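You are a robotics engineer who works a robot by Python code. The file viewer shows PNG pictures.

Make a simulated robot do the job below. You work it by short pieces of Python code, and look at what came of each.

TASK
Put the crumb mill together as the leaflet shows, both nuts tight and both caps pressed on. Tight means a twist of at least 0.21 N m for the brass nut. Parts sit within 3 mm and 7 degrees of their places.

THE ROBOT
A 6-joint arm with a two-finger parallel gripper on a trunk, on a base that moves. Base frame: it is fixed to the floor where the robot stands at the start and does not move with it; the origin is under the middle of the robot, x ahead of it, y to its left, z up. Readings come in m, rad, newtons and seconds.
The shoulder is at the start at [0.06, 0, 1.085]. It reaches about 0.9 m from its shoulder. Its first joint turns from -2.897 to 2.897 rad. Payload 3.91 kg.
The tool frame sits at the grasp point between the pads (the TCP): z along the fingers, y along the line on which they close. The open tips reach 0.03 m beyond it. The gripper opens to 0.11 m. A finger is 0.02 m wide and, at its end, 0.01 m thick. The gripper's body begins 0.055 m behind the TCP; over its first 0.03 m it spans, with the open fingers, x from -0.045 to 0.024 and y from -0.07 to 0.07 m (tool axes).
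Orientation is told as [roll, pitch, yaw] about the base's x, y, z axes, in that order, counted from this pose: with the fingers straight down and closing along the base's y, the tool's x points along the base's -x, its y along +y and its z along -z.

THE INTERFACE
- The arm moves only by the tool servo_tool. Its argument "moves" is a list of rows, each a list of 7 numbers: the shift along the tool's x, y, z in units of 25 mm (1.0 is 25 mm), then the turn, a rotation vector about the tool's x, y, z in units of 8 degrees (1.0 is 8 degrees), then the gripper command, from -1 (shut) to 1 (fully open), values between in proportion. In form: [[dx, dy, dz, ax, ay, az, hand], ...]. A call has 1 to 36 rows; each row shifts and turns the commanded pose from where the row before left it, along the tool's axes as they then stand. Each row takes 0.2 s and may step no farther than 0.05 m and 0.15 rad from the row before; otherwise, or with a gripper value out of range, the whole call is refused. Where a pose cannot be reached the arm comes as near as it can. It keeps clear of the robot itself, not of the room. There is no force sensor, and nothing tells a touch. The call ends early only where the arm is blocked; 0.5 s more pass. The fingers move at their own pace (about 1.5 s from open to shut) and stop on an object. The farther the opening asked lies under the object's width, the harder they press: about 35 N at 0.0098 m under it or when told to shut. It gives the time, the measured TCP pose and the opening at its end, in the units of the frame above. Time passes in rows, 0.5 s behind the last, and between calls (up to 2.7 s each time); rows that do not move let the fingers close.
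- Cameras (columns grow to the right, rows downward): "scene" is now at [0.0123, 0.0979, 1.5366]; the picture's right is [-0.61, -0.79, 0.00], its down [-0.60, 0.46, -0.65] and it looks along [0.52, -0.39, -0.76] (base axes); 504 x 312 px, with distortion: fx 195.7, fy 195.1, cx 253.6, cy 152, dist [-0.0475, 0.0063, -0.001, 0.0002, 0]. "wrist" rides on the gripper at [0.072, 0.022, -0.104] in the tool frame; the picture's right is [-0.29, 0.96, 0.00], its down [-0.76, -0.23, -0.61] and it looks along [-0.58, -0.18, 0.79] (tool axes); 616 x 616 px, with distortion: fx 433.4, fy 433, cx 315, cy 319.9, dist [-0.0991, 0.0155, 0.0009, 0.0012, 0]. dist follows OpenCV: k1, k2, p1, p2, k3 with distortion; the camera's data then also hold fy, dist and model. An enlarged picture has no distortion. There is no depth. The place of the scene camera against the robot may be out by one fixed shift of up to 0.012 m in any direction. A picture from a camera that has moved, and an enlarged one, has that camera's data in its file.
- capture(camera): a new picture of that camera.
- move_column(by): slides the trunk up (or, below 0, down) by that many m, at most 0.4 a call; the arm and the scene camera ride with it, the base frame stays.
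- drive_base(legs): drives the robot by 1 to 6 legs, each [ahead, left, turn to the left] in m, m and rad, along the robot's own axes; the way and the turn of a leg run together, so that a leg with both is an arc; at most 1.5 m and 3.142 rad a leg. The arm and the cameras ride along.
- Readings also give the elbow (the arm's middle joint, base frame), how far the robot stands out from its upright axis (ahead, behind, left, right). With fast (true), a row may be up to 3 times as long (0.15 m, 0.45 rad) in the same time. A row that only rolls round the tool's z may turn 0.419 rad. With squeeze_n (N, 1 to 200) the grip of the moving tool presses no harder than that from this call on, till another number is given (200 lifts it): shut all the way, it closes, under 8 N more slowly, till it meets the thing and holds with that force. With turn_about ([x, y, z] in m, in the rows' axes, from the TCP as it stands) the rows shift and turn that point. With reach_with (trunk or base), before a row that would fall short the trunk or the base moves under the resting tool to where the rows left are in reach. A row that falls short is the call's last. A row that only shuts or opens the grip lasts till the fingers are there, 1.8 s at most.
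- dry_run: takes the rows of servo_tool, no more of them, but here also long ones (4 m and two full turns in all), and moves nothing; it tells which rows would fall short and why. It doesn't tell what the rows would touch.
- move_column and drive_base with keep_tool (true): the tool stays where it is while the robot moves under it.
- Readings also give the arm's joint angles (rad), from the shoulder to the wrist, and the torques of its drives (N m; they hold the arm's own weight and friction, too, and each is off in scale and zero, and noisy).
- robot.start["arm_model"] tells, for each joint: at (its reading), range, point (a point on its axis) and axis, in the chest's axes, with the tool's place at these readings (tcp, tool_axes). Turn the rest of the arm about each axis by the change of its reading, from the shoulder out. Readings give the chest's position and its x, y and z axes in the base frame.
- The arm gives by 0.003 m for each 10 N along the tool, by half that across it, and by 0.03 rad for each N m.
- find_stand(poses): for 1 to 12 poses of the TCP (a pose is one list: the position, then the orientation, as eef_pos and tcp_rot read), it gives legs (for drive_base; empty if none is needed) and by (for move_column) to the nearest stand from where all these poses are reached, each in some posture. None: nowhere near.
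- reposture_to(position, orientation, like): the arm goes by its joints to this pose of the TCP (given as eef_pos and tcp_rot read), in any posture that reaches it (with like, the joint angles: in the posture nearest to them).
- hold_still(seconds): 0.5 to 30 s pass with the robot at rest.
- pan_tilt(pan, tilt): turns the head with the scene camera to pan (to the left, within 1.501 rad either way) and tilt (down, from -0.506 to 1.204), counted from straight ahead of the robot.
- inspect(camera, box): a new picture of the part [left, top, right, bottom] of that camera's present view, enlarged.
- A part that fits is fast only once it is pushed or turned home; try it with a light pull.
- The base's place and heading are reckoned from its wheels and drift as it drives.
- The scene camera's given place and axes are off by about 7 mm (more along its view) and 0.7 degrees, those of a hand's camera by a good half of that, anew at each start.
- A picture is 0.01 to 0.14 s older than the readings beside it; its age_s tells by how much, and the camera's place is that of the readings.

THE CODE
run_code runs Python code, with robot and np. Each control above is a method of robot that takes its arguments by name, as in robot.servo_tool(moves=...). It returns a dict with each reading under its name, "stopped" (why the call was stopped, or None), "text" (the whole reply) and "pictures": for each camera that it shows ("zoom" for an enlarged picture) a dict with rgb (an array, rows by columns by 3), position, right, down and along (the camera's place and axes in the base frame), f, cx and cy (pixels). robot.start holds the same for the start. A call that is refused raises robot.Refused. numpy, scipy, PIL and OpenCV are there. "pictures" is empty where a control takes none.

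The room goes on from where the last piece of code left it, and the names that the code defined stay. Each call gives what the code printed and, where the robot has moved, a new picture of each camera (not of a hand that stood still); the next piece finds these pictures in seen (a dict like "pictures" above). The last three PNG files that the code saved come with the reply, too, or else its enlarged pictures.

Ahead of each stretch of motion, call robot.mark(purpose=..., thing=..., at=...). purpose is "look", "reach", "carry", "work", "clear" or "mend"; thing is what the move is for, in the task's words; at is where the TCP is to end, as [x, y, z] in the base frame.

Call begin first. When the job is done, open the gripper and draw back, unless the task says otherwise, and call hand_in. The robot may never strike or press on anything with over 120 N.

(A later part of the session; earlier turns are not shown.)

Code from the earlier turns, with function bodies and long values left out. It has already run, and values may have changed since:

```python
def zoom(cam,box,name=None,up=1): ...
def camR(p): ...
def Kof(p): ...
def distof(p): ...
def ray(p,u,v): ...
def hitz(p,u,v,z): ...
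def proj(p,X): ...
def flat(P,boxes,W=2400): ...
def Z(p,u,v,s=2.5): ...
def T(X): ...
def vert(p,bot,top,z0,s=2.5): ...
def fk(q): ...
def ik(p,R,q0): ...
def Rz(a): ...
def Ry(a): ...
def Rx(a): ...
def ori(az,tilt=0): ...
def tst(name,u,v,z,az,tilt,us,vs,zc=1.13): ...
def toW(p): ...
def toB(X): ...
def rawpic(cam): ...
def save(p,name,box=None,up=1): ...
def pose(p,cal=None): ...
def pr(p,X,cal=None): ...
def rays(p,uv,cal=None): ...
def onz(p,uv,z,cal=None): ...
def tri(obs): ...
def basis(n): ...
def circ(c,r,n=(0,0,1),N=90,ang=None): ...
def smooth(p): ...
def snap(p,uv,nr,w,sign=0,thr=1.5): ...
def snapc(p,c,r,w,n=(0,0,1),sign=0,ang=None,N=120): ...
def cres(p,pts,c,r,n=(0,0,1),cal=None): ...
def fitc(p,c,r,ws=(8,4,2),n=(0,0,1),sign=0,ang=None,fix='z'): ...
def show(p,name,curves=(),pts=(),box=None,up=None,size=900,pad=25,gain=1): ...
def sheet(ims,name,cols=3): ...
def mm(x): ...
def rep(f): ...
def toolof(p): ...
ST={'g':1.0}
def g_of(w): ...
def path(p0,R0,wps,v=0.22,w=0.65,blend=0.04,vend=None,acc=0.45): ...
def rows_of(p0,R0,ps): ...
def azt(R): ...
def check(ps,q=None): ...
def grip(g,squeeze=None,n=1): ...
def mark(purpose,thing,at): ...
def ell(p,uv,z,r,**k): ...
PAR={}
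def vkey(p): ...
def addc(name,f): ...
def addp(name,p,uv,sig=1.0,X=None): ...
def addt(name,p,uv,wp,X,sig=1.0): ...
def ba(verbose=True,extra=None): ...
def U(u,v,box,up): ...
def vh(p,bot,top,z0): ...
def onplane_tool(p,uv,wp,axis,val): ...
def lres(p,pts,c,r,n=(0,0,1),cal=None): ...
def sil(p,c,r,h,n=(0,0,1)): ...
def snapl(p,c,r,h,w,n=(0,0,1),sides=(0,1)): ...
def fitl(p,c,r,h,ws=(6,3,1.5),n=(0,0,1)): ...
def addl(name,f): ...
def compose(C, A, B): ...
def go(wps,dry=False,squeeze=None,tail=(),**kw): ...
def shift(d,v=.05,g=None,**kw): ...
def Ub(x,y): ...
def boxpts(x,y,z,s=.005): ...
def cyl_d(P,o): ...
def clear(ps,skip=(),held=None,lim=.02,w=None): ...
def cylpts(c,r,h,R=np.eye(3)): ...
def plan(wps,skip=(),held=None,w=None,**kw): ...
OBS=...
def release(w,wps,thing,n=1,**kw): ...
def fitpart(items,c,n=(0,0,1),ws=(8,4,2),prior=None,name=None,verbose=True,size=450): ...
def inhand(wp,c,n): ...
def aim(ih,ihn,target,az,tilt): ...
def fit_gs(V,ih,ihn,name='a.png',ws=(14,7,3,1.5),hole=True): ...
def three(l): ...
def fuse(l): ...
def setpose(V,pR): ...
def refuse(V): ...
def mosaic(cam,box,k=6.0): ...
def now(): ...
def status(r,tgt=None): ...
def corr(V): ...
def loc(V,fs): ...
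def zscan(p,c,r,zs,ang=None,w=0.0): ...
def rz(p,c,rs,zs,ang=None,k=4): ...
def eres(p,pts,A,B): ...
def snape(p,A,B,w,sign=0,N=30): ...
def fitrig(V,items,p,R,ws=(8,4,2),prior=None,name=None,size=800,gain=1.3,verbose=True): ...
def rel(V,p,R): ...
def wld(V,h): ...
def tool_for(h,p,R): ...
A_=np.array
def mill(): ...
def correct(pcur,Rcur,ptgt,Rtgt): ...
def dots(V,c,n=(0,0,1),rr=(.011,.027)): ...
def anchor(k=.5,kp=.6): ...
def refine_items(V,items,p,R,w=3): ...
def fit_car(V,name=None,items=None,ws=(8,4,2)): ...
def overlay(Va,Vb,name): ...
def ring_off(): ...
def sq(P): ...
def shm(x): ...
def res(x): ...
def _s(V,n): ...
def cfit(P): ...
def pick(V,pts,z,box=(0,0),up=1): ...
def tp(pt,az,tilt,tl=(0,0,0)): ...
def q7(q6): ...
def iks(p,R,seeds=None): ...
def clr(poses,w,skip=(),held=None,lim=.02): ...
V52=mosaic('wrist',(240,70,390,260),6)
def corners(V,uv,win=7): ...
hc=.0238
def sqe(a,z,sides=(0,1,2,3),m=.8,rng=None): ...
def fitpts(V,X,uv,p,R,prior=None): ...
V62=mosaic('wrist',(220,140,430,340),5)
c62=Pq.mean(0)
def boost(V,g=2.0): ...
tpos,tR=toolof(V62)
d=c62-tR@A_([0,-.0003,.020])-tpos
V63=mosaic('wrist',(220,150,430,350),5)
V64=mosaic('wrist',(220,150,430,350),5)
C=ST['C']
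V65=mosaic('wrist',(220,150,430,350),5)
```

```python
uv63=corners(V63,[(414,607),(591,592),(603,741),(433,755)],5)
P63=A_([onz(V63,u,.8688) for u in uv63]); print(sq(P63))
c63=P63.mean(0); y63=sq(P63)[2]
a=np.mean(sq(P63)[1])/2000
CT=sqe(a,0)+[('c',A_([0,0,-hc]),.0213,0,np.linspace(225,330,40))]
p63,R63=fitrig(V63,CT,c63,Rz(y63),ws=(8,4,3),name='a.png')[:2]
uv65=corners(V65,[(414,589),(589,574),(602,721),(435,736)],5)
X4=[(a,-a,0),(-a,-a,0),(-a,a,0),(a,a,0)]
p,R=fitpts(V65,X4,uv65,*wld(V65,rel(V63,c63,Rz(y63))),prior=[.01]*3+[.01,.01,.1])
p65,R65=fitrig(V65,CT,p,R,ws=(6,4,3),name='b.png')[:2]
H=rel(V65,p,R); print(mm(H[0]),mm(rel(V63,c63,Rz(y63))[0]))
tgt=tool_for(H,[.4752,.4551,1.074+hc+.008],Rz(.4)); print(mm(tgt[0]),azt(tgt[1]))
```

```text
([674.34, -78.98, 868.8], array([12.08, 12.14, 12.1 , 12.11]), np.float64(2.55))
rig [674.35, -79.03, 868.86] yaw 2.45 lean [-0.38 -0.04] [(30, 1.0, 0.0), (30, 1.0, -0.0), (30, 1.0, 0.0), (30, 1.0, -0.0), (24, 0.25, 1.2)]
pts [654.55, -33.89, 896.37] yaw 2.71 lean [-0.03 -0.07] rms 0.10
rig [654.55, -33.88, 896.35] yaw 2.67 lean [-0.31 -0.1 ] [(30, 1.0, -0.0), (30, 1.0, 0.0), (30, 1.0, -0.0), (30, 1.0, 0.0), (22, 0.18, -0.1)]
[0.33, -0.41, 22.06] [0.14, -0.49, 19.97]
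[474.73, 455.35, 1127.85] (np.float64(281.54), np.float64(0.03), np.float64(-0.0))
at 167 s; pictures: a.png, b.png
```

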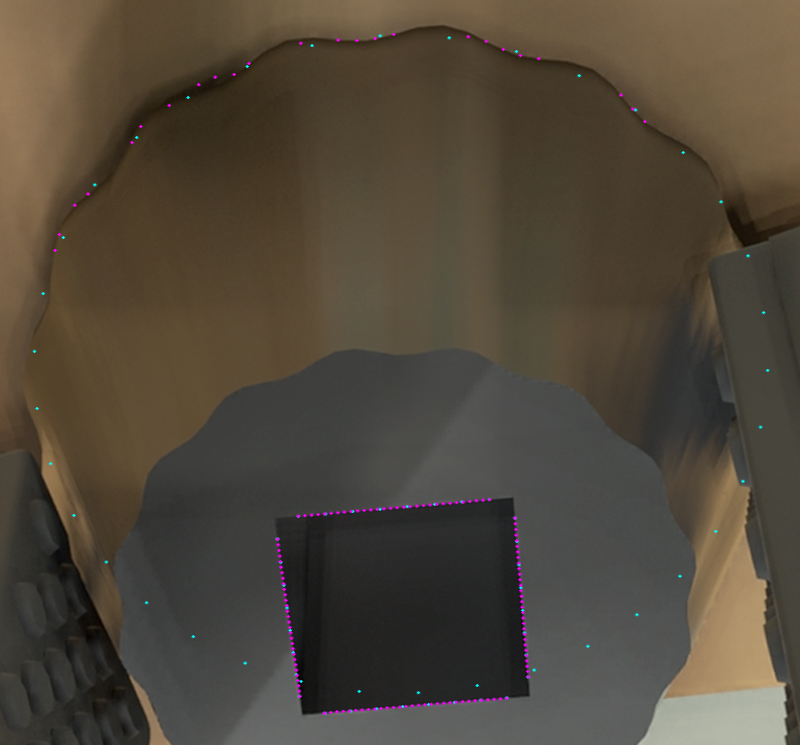

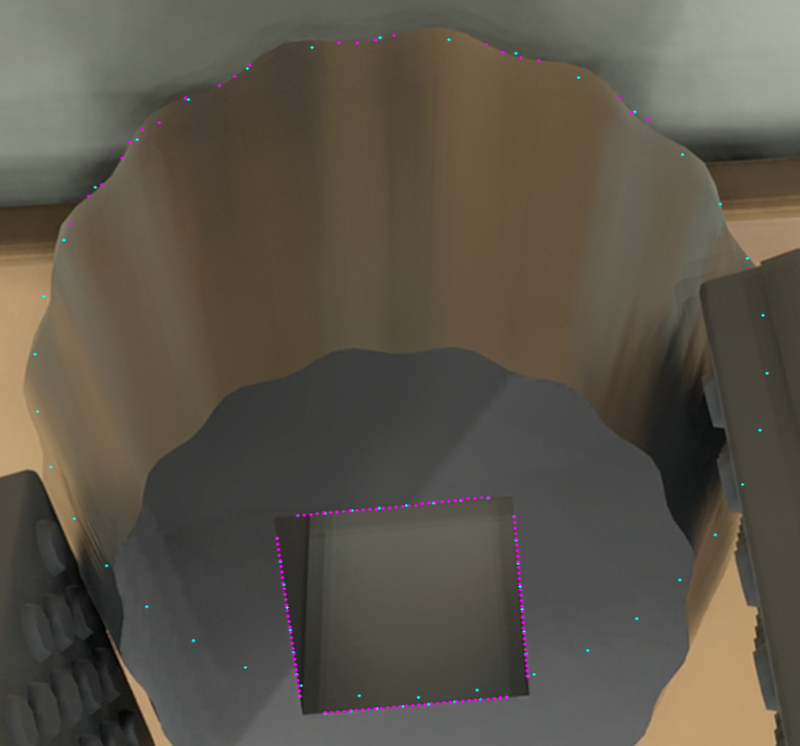

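```python
OBS.pop('cone',None)
anchor(kp=.5)
held=cylpts(H[0],.0215,.024)
wps=[(A_([.61,.12,1.04]),ori(283,0),None),(A_([.51,.385,1.138]),tgt[1],None),(tgt[0]+[0,0,.003],tgt[1],None,.1)]
ps=path(*ST['C'],wps,v=.17,acc=.28,blend=.05); print(len(ps)); clear(ps,held=held,w=.036)
mark('carry','grey cone',[.4747,.4553,1.022])
go(wps,v=.17,acc=.28,blend=.05)
V66=mosaic('wrist',(200,60,440,350),5); M66=mosaic('scene',(165,100,245,200),6)
save(V66,'a.png'); save(M66,'b.png',up=2)
```

```text
21
clearance mm: {'shaft/held': (13.1, 0.91)}
t=171.7 stop=None tcp=[475.29, 453.89, 1131.63] az/tilt/roll=[281.67, 0.2, -0.01] open=34.9 meas-cmd=[0.56, -1.47, 0.78] [-0.16, -0.05, 0.13]
   q [-0.831, 0.941, 0.499, -0.002, 1.702, -0.944] tau [1.29, -22.45, -10.39, 0.05, -0.04, -0.05] chest z 1.0852
at 172 s; pictures: scene, wrist, a.png, b.png
```

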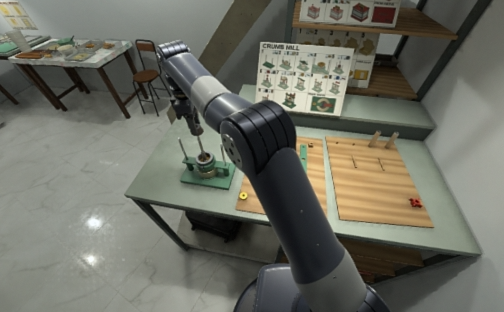

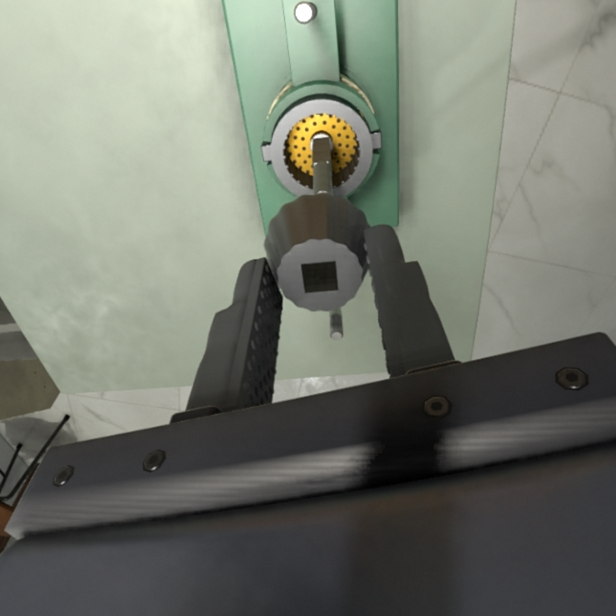

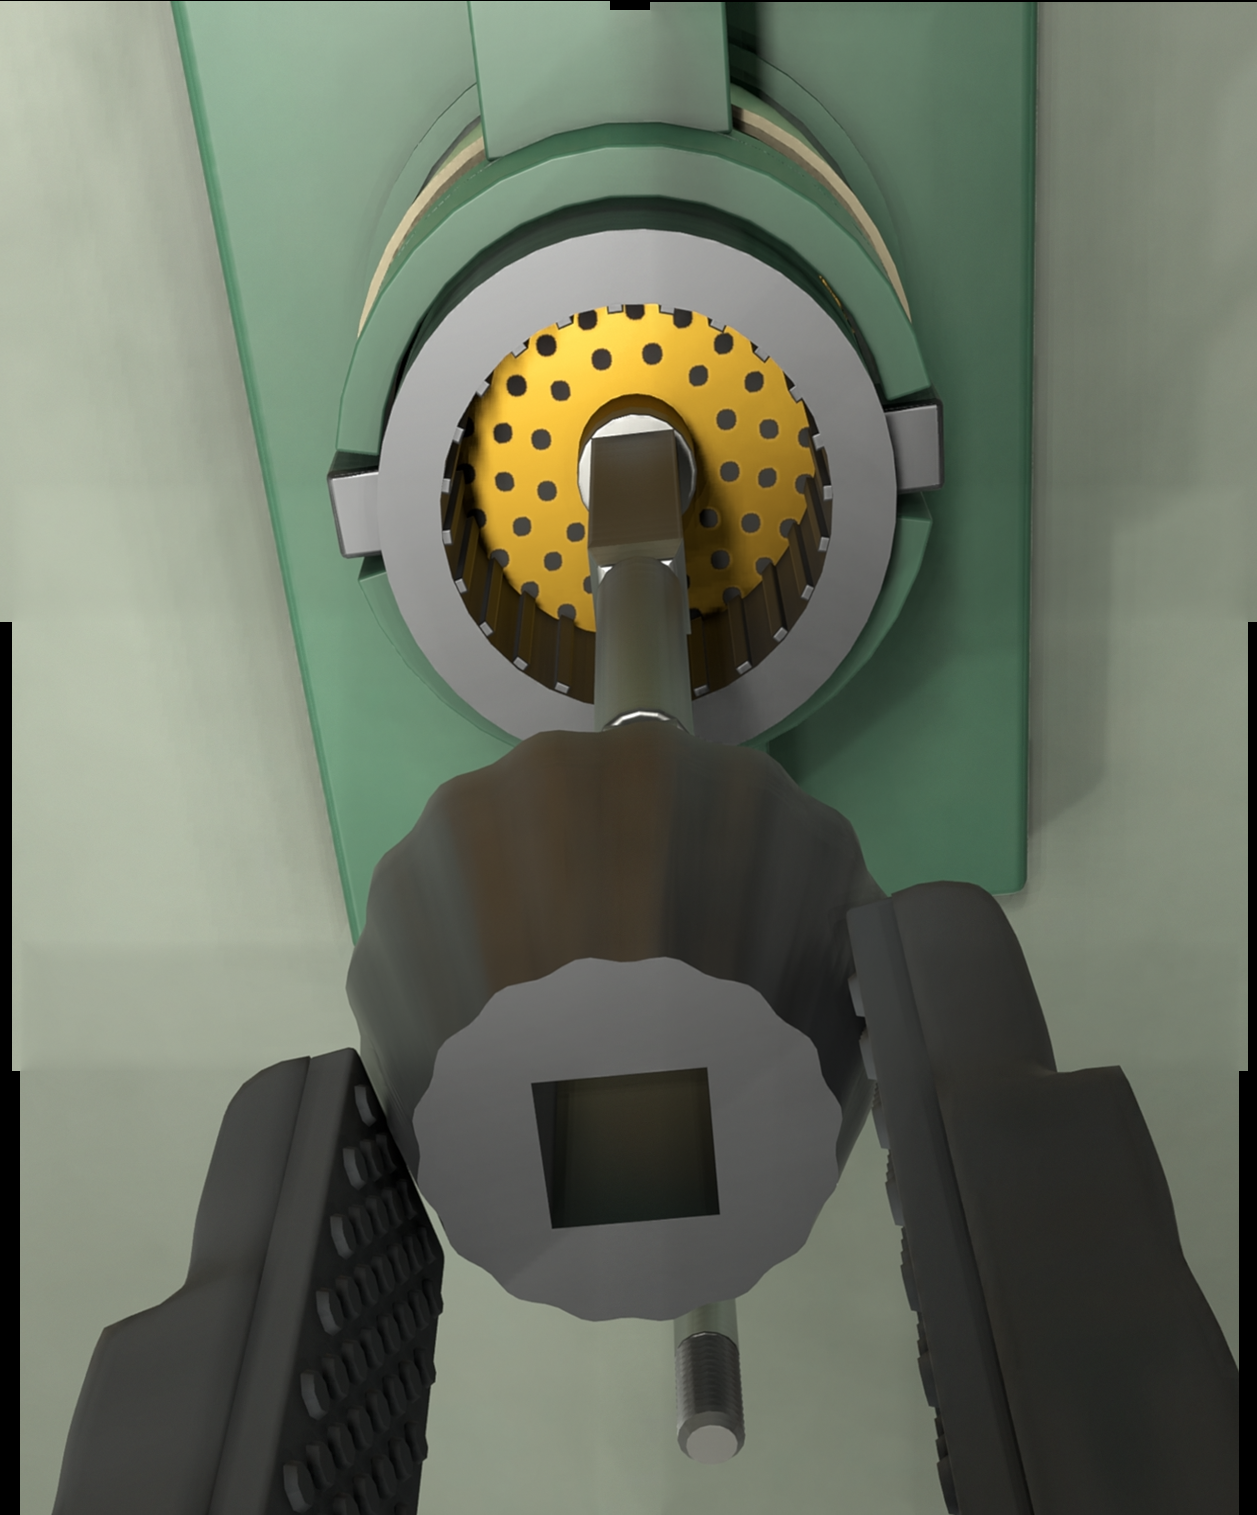

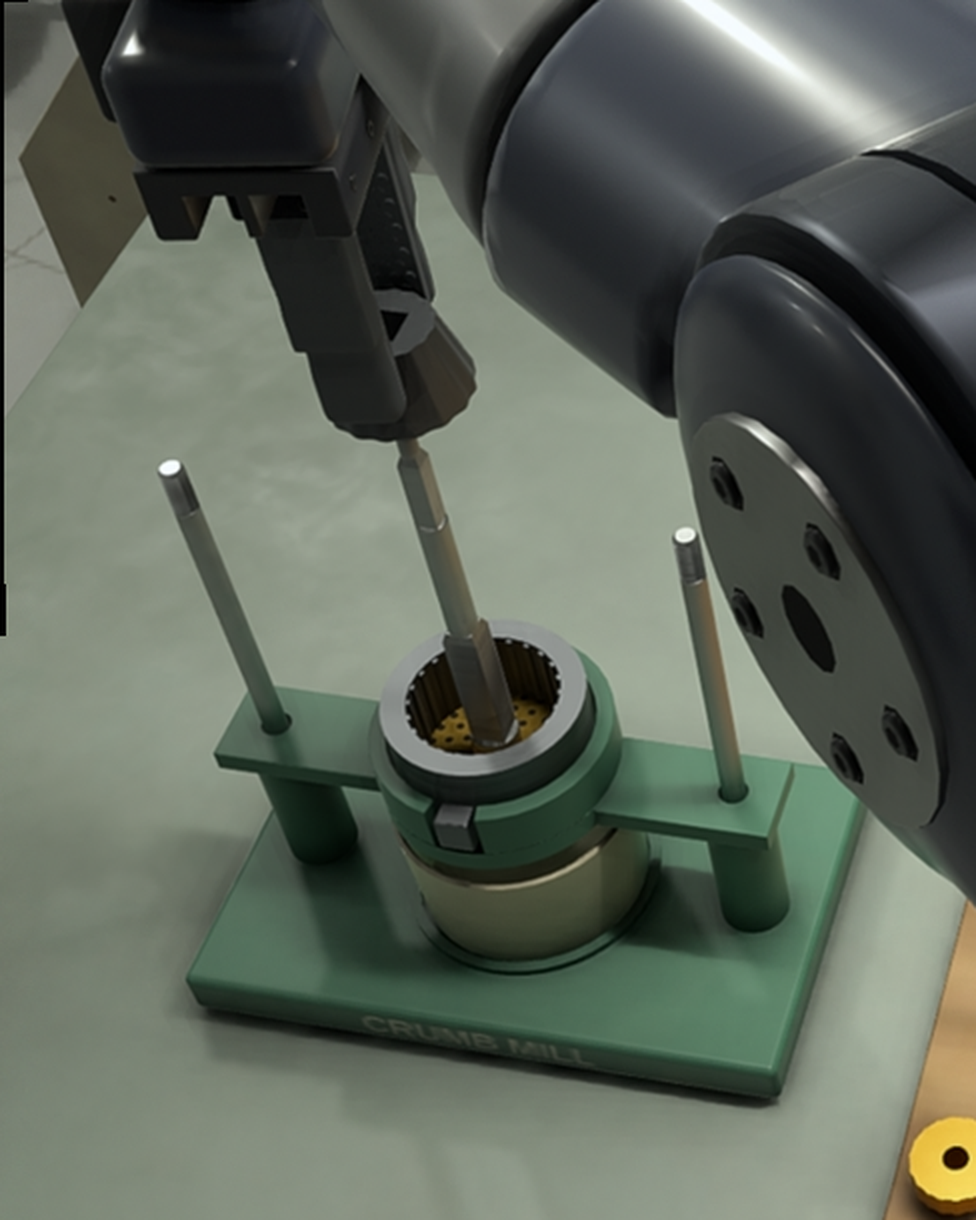

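```python
fr=fitc(V66,A_([.4748,.4549,.9538]),.03305,ws=(14,8,3),ang=np.r_[np.linspace(20,60,15),np.linspace(150,170,10),np.linspace(200,340,60)]); print('ring',mm(fr['c']),fr['r'])
ftL=fitc(V66,onz(V66,(711,1443),1.04338),.00295,ws=(8,4,2)); print('tipL',mm(ftL['c']),ftL['r'])
Vt=mosaic('wrist',(270,0,340,40),5); ftR=fitc(Vt,PAR['tipR'][:3],.00295,ws=(14,8,4,2)); print('tipR',mm(ftR['c']),ftR['r'])
fs=fitl(V66,A_([.4749,.455,.995]),.00495,np.linspace(0,.03,20)); print('shaft',mm(fs['c']))
print('square foot',[mm(onz(V66,u,.9375)) for u in ((592,438),(674,430))])
pcn,Rcn=fitrig(V66,sqe(a,0),*wld(V66,H),ws=(6,3),prior=[.001,.001,.001,.002,.002,.1])[:2]
show(M66,'a.png',curves=[circ(pcn,.0149),circ(pcn-[0,0,hc],.0215),circ(A_([.4748,.4549,.9538]),.03305),circ(PAR['tipL'][:3],.003),circ(PAR['tipR'][:3],.003)],size=1100)
```

```text
ring [474.28, 455.34, 953.8] 0.0330973530260774
tipL [473.02, 535.36, 1043.38] 0.0029798642090726104
tipR [474.67, 374.77, 1043.38] 0.003005423136852469
shaft [474.29, 455.04, 995.0]
square foot [[479.48, 449.35, 937.5], [468.62, 449.38, 937.5]]
rig [475.82, 453.75, 1109.29] yaw 0.50 lean [-0.05  0.21] [(30, 1.0, -0.1), (30, 1.0, 0.1), (30, 1.0, -0.1), (30, 1.0, 0.1)]
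at 172 s; pictures: a.png
```

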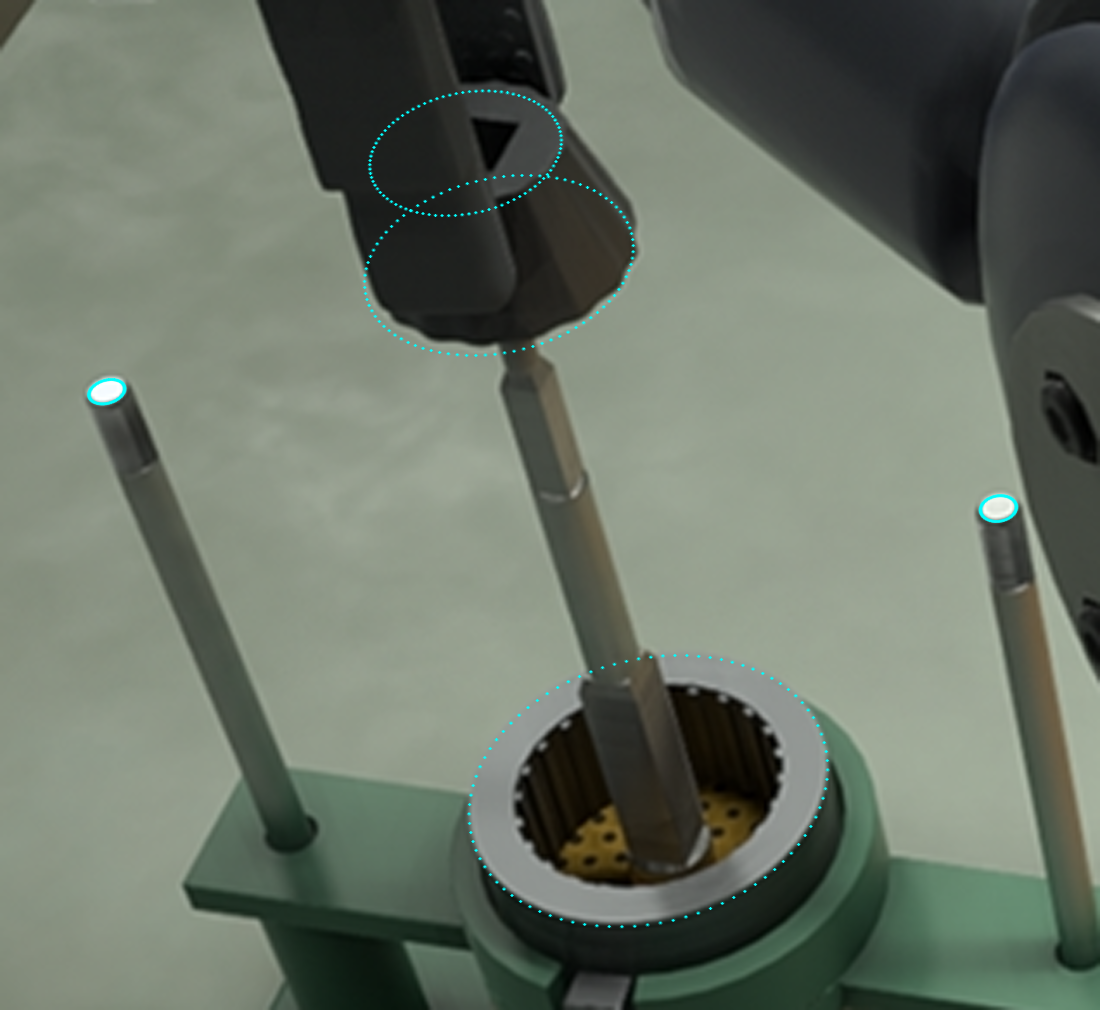

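```python
C=ST['C']; d=A_([-.0016,.0014,0])
go([(C[0]+d+[0,0,-.007],C[1],None,.04),(C[0]+d+[0,0,-.043],C[1],None,.045)],blend=.003,acc=.3)
V67=mosaic('wrist',(250,200,390,350),6)
save(V67,'a.png')
```

```text
t=173.2 stop=None tcp=[473.98, 455.14, 1086.76] az/tilt/roll=[281.68, 0.24, 0.08] open=34.9 meas-cmd=[0.86, -1.61, -1.09] [-0.22, 0.04, 0.14]
   q [-0.834, 0.948, 0.618, -0.002, 1.578, -0.941] tau [0.5, -23.07, -11.08, -0.03, -0.03, 0.02] chest z 1.0852
at 173 s; pictures: scene, wrist, a.png
```

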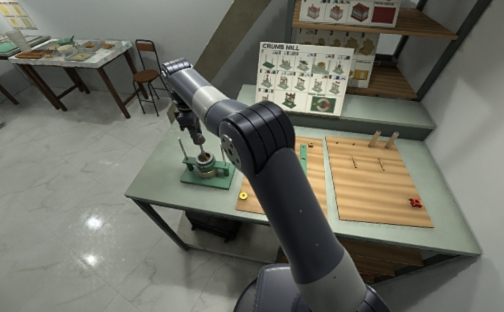

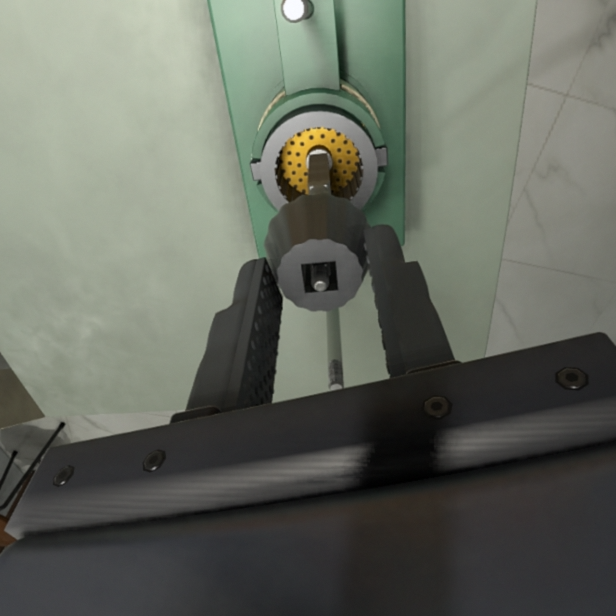

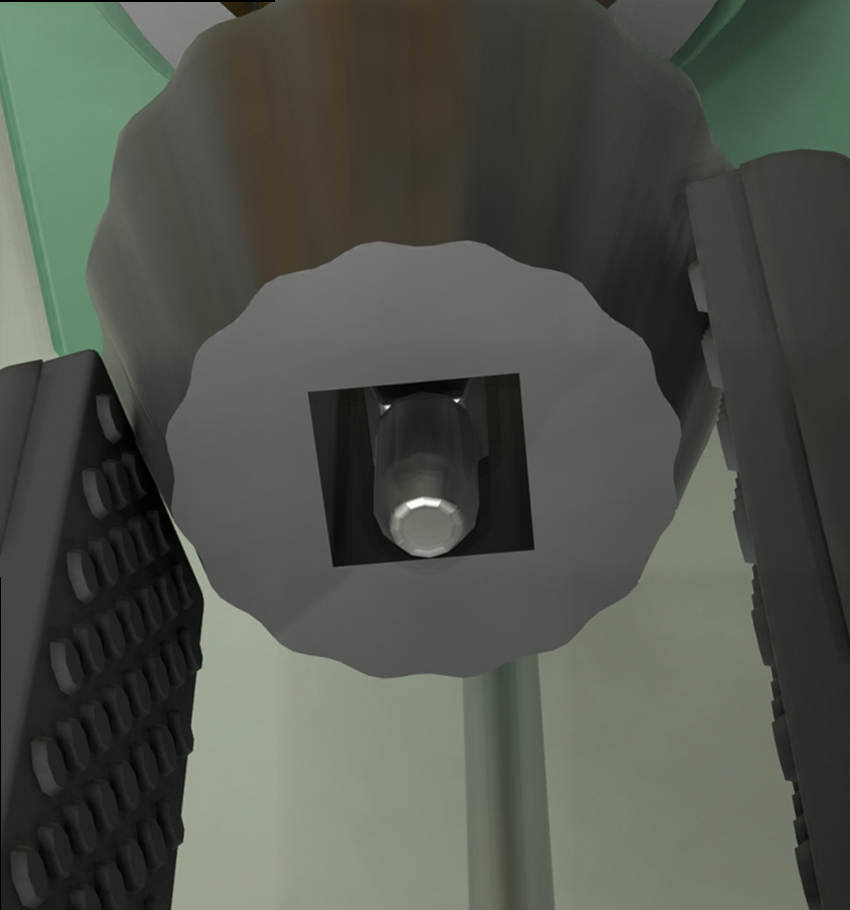

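```python
pcn,Rcn=fitrig(V67,sqe(a,0),*wld(V67,H),ws=(6,3),prior=[.001,.001,.001,.002,.002,.1])[:2]
for z in (1.072,1.0735,1.075):
    ft=fitc(V67,onz(V67,(426,527),z),.002,ws=(5,3,2)); print(z,mm(ft['c']),round(ft['r']*1000,3),mm(ft['c']-pcn))
Vt=mosaic('wrist',(240,0,400,200),5)
fr=fitc(Vt,A_([.4743,.4553,.9538]),.03305,ws=(14,8,3),ang=np.r_[np.linspace(200,340,60),np.linspace(15,30,8),np.linspace(150,165,8)],fix='r'); print('ring',mm(fr['c']),fr['r'])
ftR=fitc(Vt,PAR['tipR'][:3],.00295,ws=(24,14,8,4,2)); print('tipR',mm(ftR['c']),ftR['r'])
print('tip tri',tri([(V52,(518,1072)),(V67,(426,527))]))
```

```text
rig [474.47, 454.99, 1064.45] yaw 0.49 lean [0.03 0.29] [(30, 1.0, -0.1), (28, 0.89, 0.1), (30, 1.0, -0.1), (30, 1.0, 0.1)]
1.072 [474.25, 453.93, 1072.0] 2.01 [-0.22, -1.06, 7.55]
1.0735 [474.17, 452.97, 1073.5] 1.984 [-0.3, -2.02, 9.05]
1.075 [474.09, 452.0, 1075.0] 1.96 [-0.37, -2.98, 10.55]
ring [474.4, 454.73, 952.27] 0.03305
tipR [474.84, 374.31, 1043.38] 0.0029652312971425185
tip tri (array([0.47496677, 0.45467157, 1.07174329]), [np.float64(0.84), np.float64(0.84)])
at 173 s; pictures: 841_zoom.png, 842_zoom.png, 843_zoom.png
```

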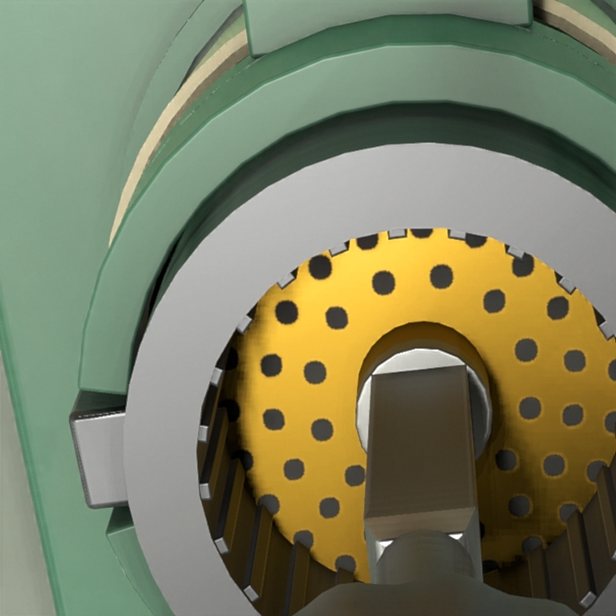

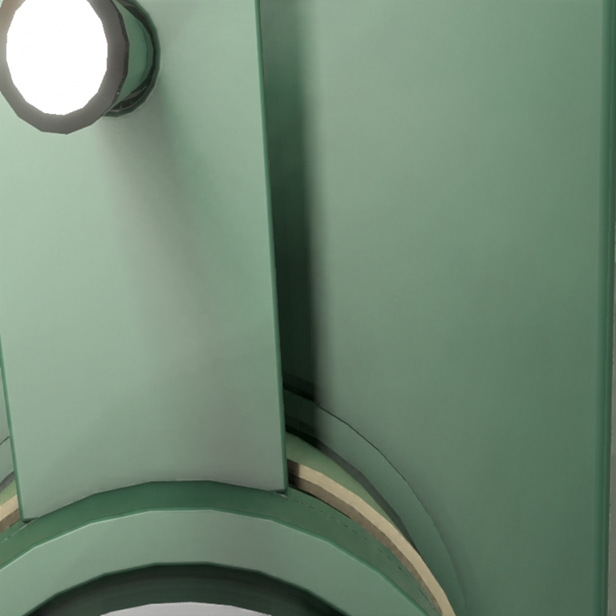

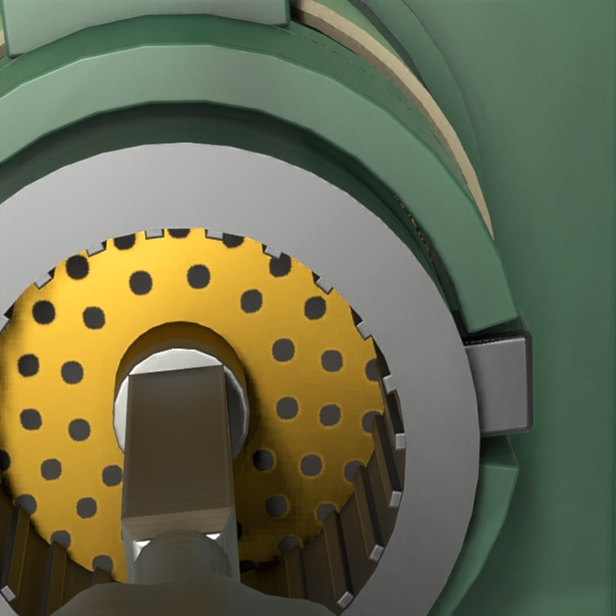

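```python
C=ST['C']; d=A_([-.00025,-.0004,0])
go([(C[0]+d+[0,0,-.004],C[1],None,.03),(C[0]+d+[0,0,-.05],C[1],None,.05),(C[0]+d+[0,0,-.067],C[1],None,.025)],blend=.003,acc=.3)
V68=mosaic('wrist',(230,150,410,420),5); M68=mosaic('scene',(165,100,245,200),6)
save(V68,'a.png'); save(M68,'b.png',up=1.6)
pcn,Rcn=fitrig(V68,sqe(a,0,(0,2,3)),*wld(V68,H),ws=(6,3),prior=[.001,.001,.001,.002,.002,.1])[:2]; print(mm(rel(V68,pcn,Rcn)[0]))
```

```text
t=175.6 stop=None tcp=[474.24, 455.82, 1022.12] az/tilt/roll=[281.64, 0.18, -0.03] open=34.9 meas-cmd=[1.36, -0.54, 1.27] [-0.15, -0.06, 0.1]
   q [-0.834, 0.986, 0.745, -0.002, 1.41, -0.939] tau [0.8, -22.59, -10.16, -0.02, -0.06, 0.0] chest z 1.0852
rig [474.77, 455.7, 999.79] yaw 0.41 lean [-0.06  0.14] [(30, 1.0, 0.0), (30, 1.0, -0.0), (30, 1.0, 0.0)]
[0.15, -0.48, 22.33]
at 176 s; pictures: scene, wrist, a.png, b.png
```

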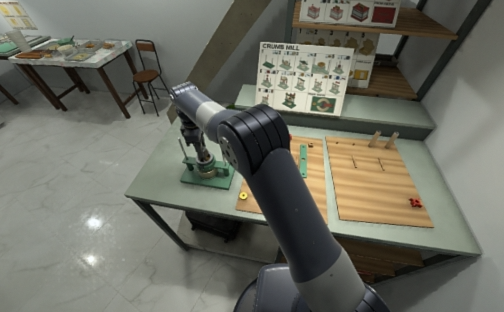

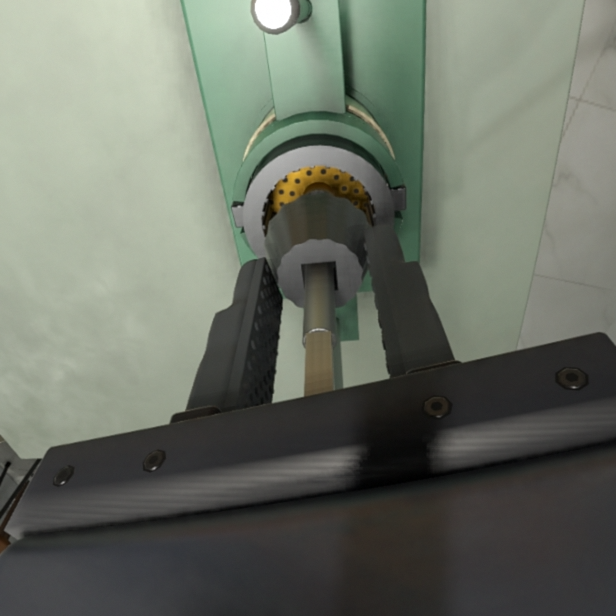

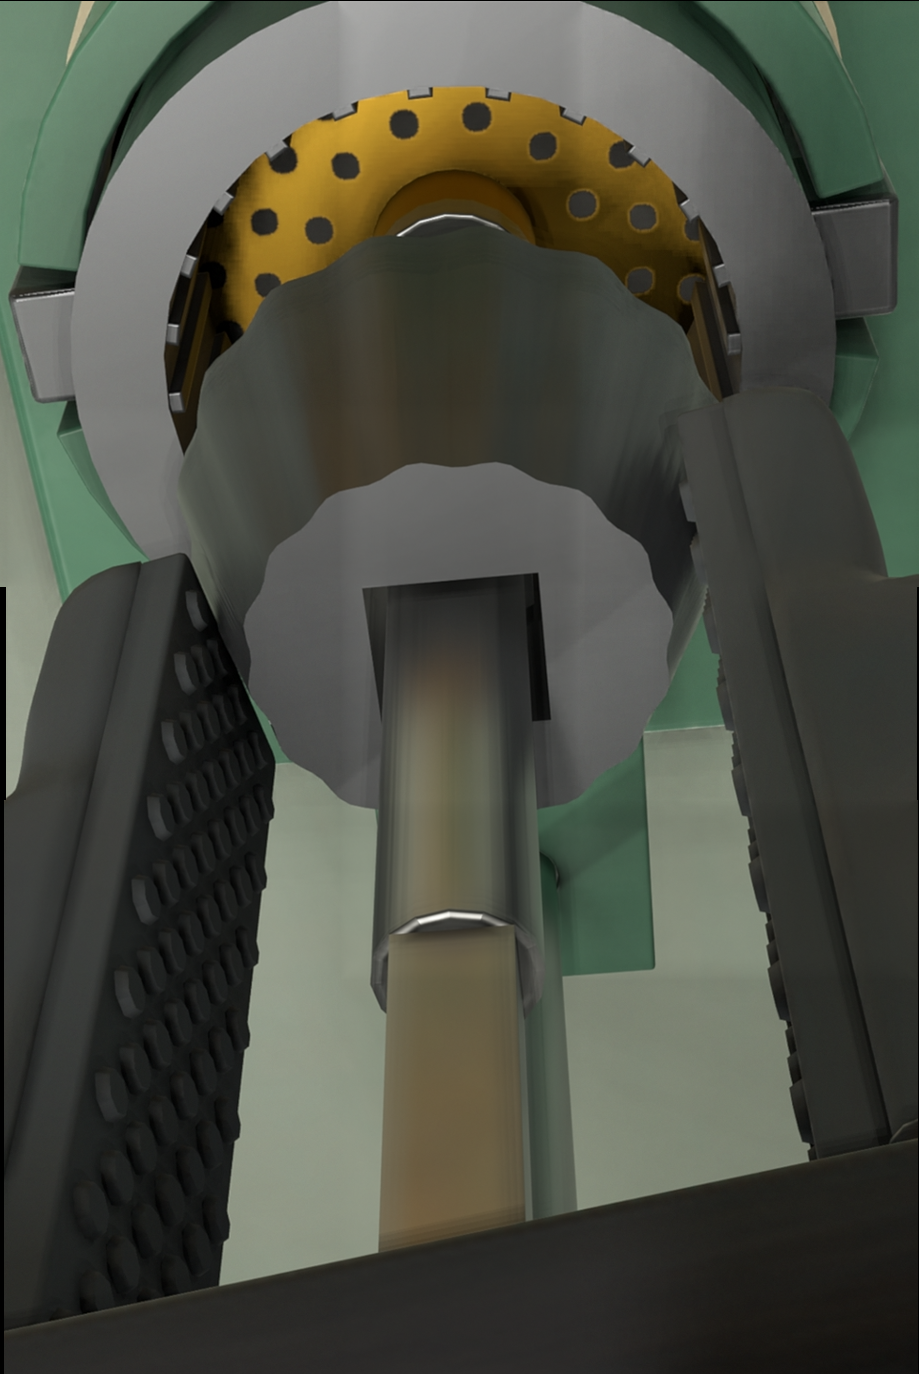

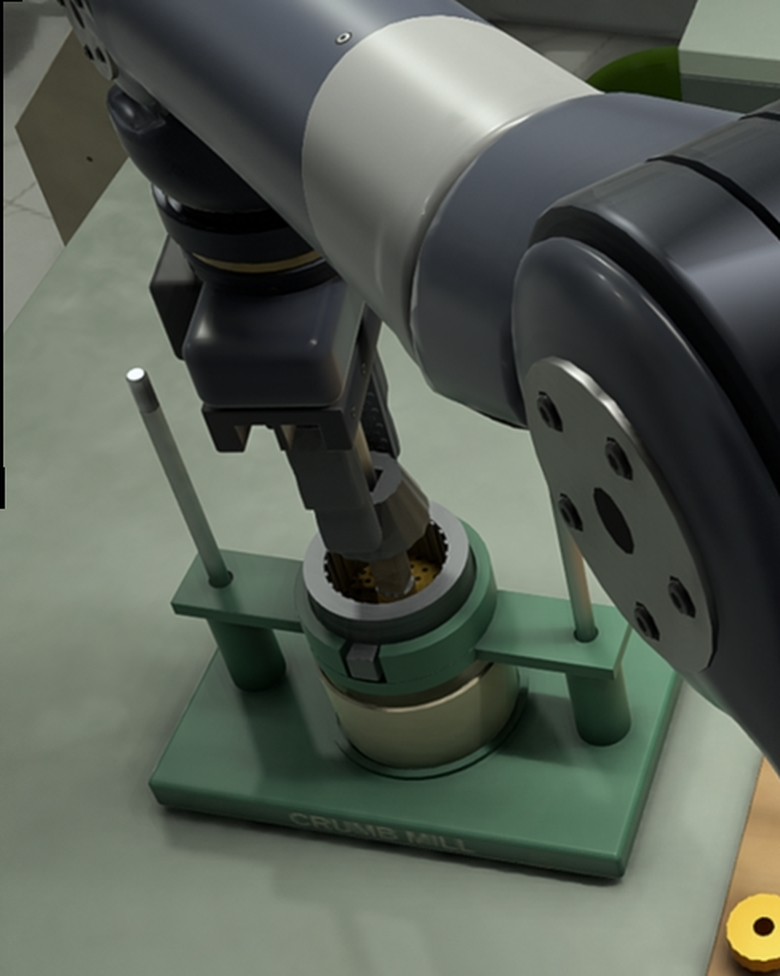

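```python
C=ST['C']
release(.05,[(C[0]+[0,0,.098],C[1],g_of(.055),.15)],'grey cone')
V69=mosaic('wrist',(240,70,400,260),6); M69=mosaic('scene',(180,120,230,185),6)
save(V69,'a.png'); save(M69,'b.png',up=2.5)
for az in (228.5,318.5):
  for tilt in (40,45):
    a_=tp([.4784,-.3721,.849],az,tilt,(-.01,0,.03)); print(az,tilt,iks(*a_))
```

```text
t=177.7 stop=None tcp=[474.1, 455.26, 1118.09] az/tilt/roll=[281.61, -0.22, 0.13] open=55.1 meas-cmd=[1.22, -1.1, -0.77] [0.22, 0.18, 0.07]
   q [-0.831, 0.939, 0.543, 0.005, 1.658, -0.942] tau [0.71, -21.15, -9.69, 0.04, 0.04, 0.0] chest z 1.0852
228.5 40 [array([ 0.48,  1.17,  1.03, -0.72,  1.24, -0.98]), array([ 0.48,  1.17,  1.03,  2.42, -1.24,  2.16])]
228.5 45 [array([ 0.45,  1.2 ,  1.  , -0.78,  1.3 , -0.94]), array([ 0.45,  1.2 ,  1.  ,  2.36, -1.3 ,  2.2 ])]
318.5 40 []
318.5 45 []
at 178 s; pictures: scene, wrist, a.png, b.png
```

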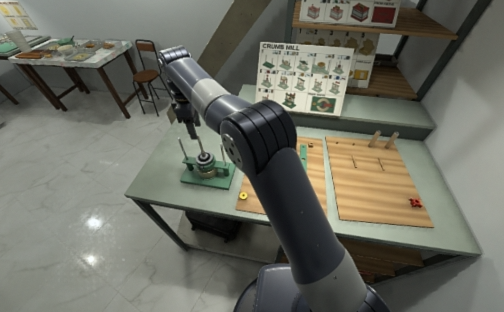

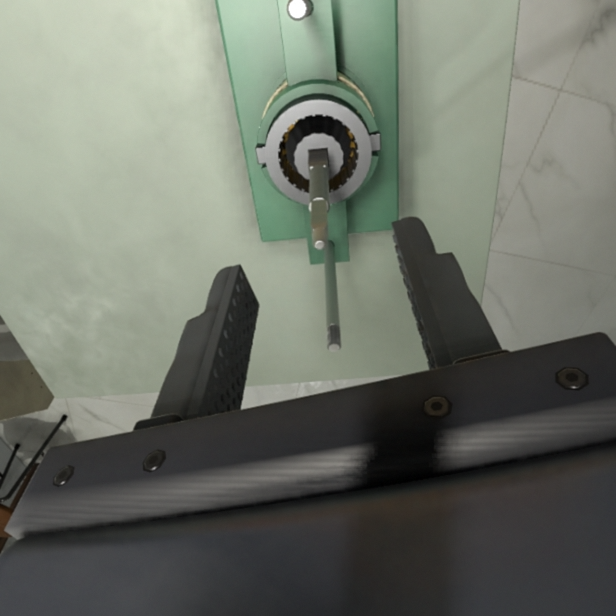

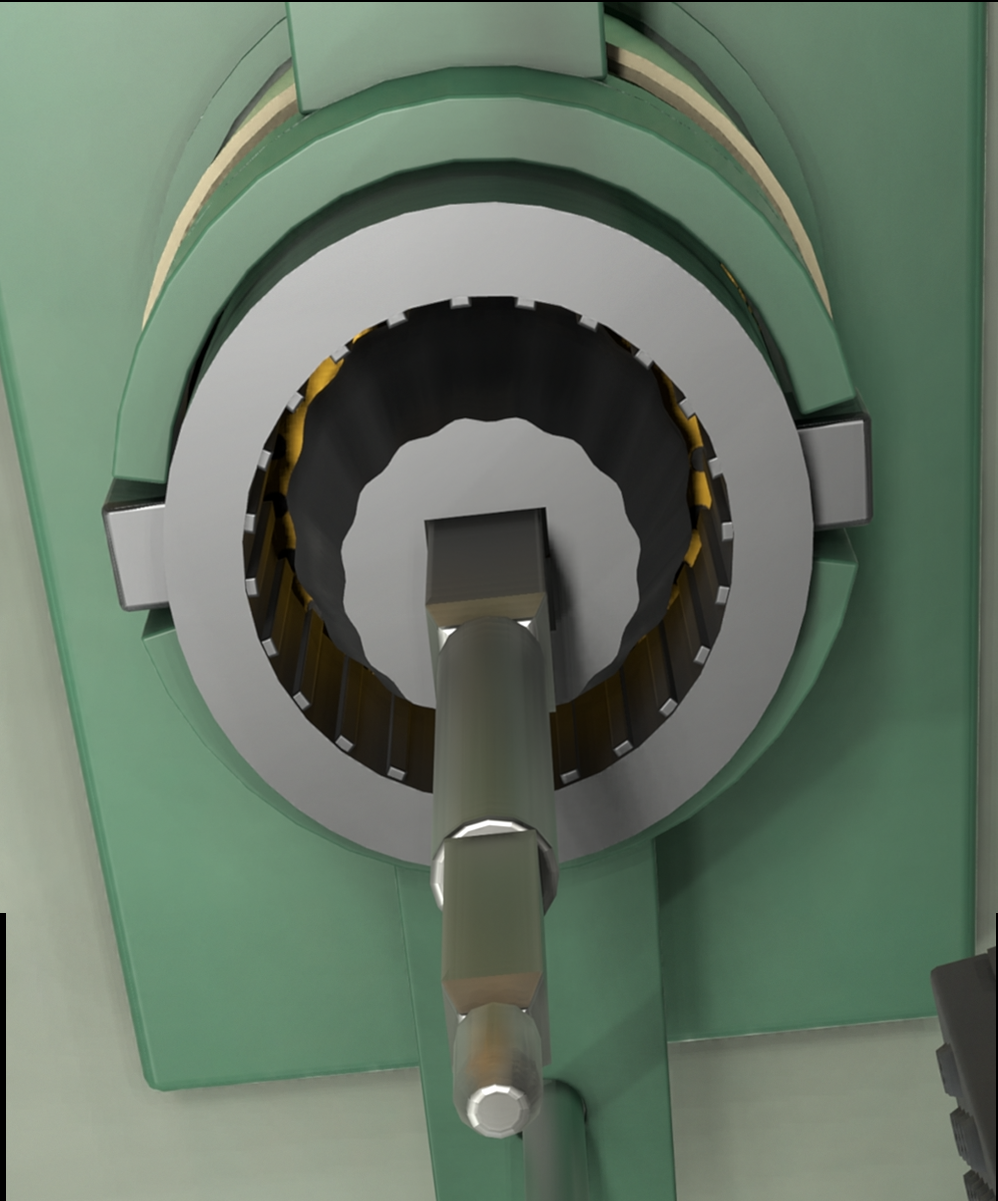

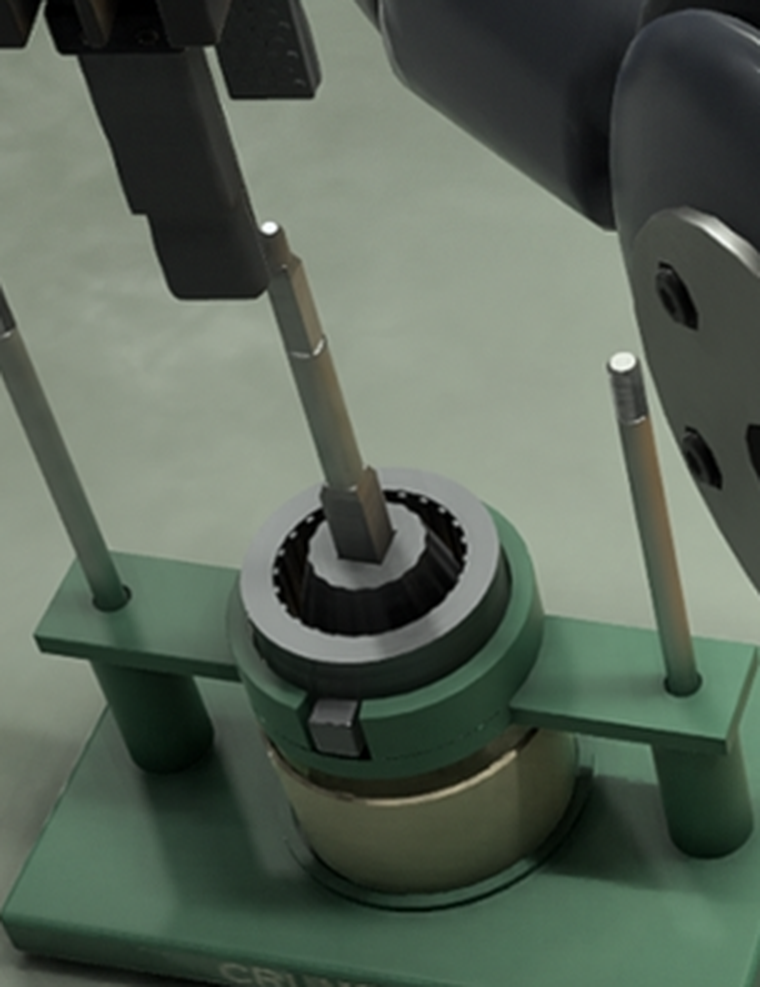

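```python
def ub(u,up,box=(0,0)): return A_(box[:2])+(A_(u,float)+.5)/up-.5
print(tri([(V69,(546,507)),(M69,ub((383,563),2.5))]))
for z in (.958,.961,.964): print(z,mm(onz(V69,(424,520),z)),mm(onz(V69,(546,507),z)))
fr=fitc(V69,A_([.4748,.4549,.9538]),.03305,ws=(14,8,3),ang=np.r_[np.linspace(20,60,15),np.linspace(120,170,20),np.linspace(200,340,60)],fix='r'); print('ring',mm(fr['c']))
print('tip',tri([(V69,(497,1111)),(M69,ub((269,228),2.5))]))
print('sq top',mm(onz(V69,(444,837),1.0345)),mm(onz(V69,(537,828),1.0345)))
OBS['coneM']=(.4748,.455,.015,0,.962)
pg,Rg=tp([.4784,-.3721,.849],228.5,45,(-.01,0,.03))
anchor(kp=.5)
wps=[(A_([.53,.33,1.125]),ori(278,4),g_of(.06)),(A_([.58,-.05,1.04]),ori(255,25),g_of(.066)),(pg+[.012,.014,.06],Rg,g_of(.066)),(pg+[0,0,.018],Rg,g_of(.066),.08)]
plan(wps,blend=.05)
```

```text
(array([0.4681551 , 0.44740993, 0.96365888]), [np.float64(0.36), np.float64(0.36)])
0.958 [480.21, 449.42, 958.0] [468.06, 449.36, 958.0]
0.961 [480.07, 448.58, 961.0] [468.06, 448.52, 961.0]
0.964 [479.94, 447.74, 964.0] [468.07, 447.68, 964.0]
ring [474.41, 455.51, 953.14]
tip (array([0.47429585, 0.45432545, 1.0736304 ]), [np.float64(0.01), np.float64(0.01)])
sq top [477.78, 451.32, 1034.5] [470.65, 451.3, 1034.5]
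25 rows
[[-0.82  0.93  0.57 -0.    1.65 -0.95  0.    0.02]
 [-0.72  0.85  0.69 -0.03  1.62 -1.02  0.    0.07]
 [-0.6   0.78  0.82 -0.08  1.59 -1.08  0.    0.07]
 [-0.49  0.73  0.97 -0.15  1.53 -1.1   0.    0.07]
 [-0.36  0.71  1.08 -0.22  1.48 -1.12  0.    0.06]
 [-0.23  0.72  1.13 -0.3   1.44 -1.13  0.    0.07]
 [-0.1   0.76  1.14 -0.39  1.41 -1.14  0.    0.07]
 [ 0.03  0.81  1.16 -0.48  1.38 -1.11  0.    0.06]
 [ 0.15  0.87  1.17 -0.57  1.36 -1.07  0.    0.06]
 [ 0.28  0.96  1.12 -0.66  1.36 -1.03  0.    0.06]
 [ 0.4   1.08  1.02 -0.74  1.39 -1.    0.    0.06]
 [ 0.44  1.13  1.01 -0.76  1.36 -0.98  0.    0.02]
 [ 0.45  1.17  1.01 -0.78  1.32 -0.96  0.    0.02]] max err/step 0.0 0.08
every row is in reach
clearance mm: {'red/finger': (10.3, 0.98)}
at 178 s; pictures: scene, wrist
```

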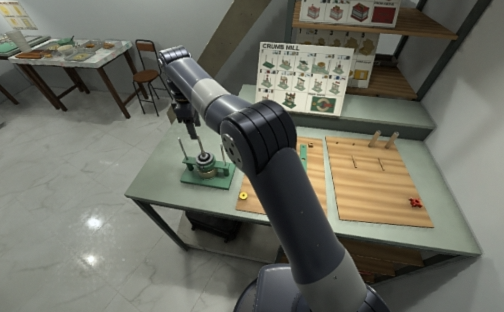

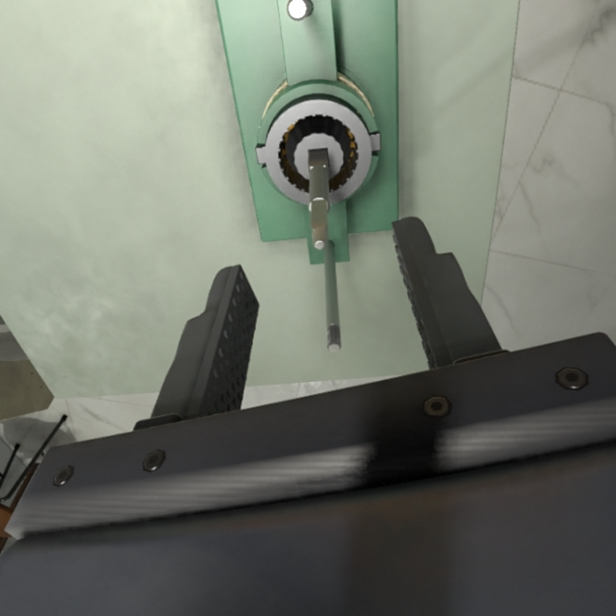

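```python
mark('reach','red stirrer',pg)
go(wps,blend=.05)
V70=mosaic('wrist',(200,180,450,380),5); M70=mosaic('scene',(400,185,432,220),6)
save(V70,'a.png'); save(M70,'b.png',up=4)
```

```text
t=183.7 stop=None tcp=[486.33, -361.36, 896.53] az/tilt/roll=[228.67, 44.83, 0.08] open=65.9 meas-cmd=[-1.44, 0.15, 1.24] [0.18, -0.06, 0.17]
   q [0.452, 1.152, 1.031, -0.778, 1.314, -0.955] tau [0.48, -21.91, -7.17, -0.82, 0.5, 0.06] chest z 1.0849
at 184 s; pictures: scene, wrist, a.png, b.png
```

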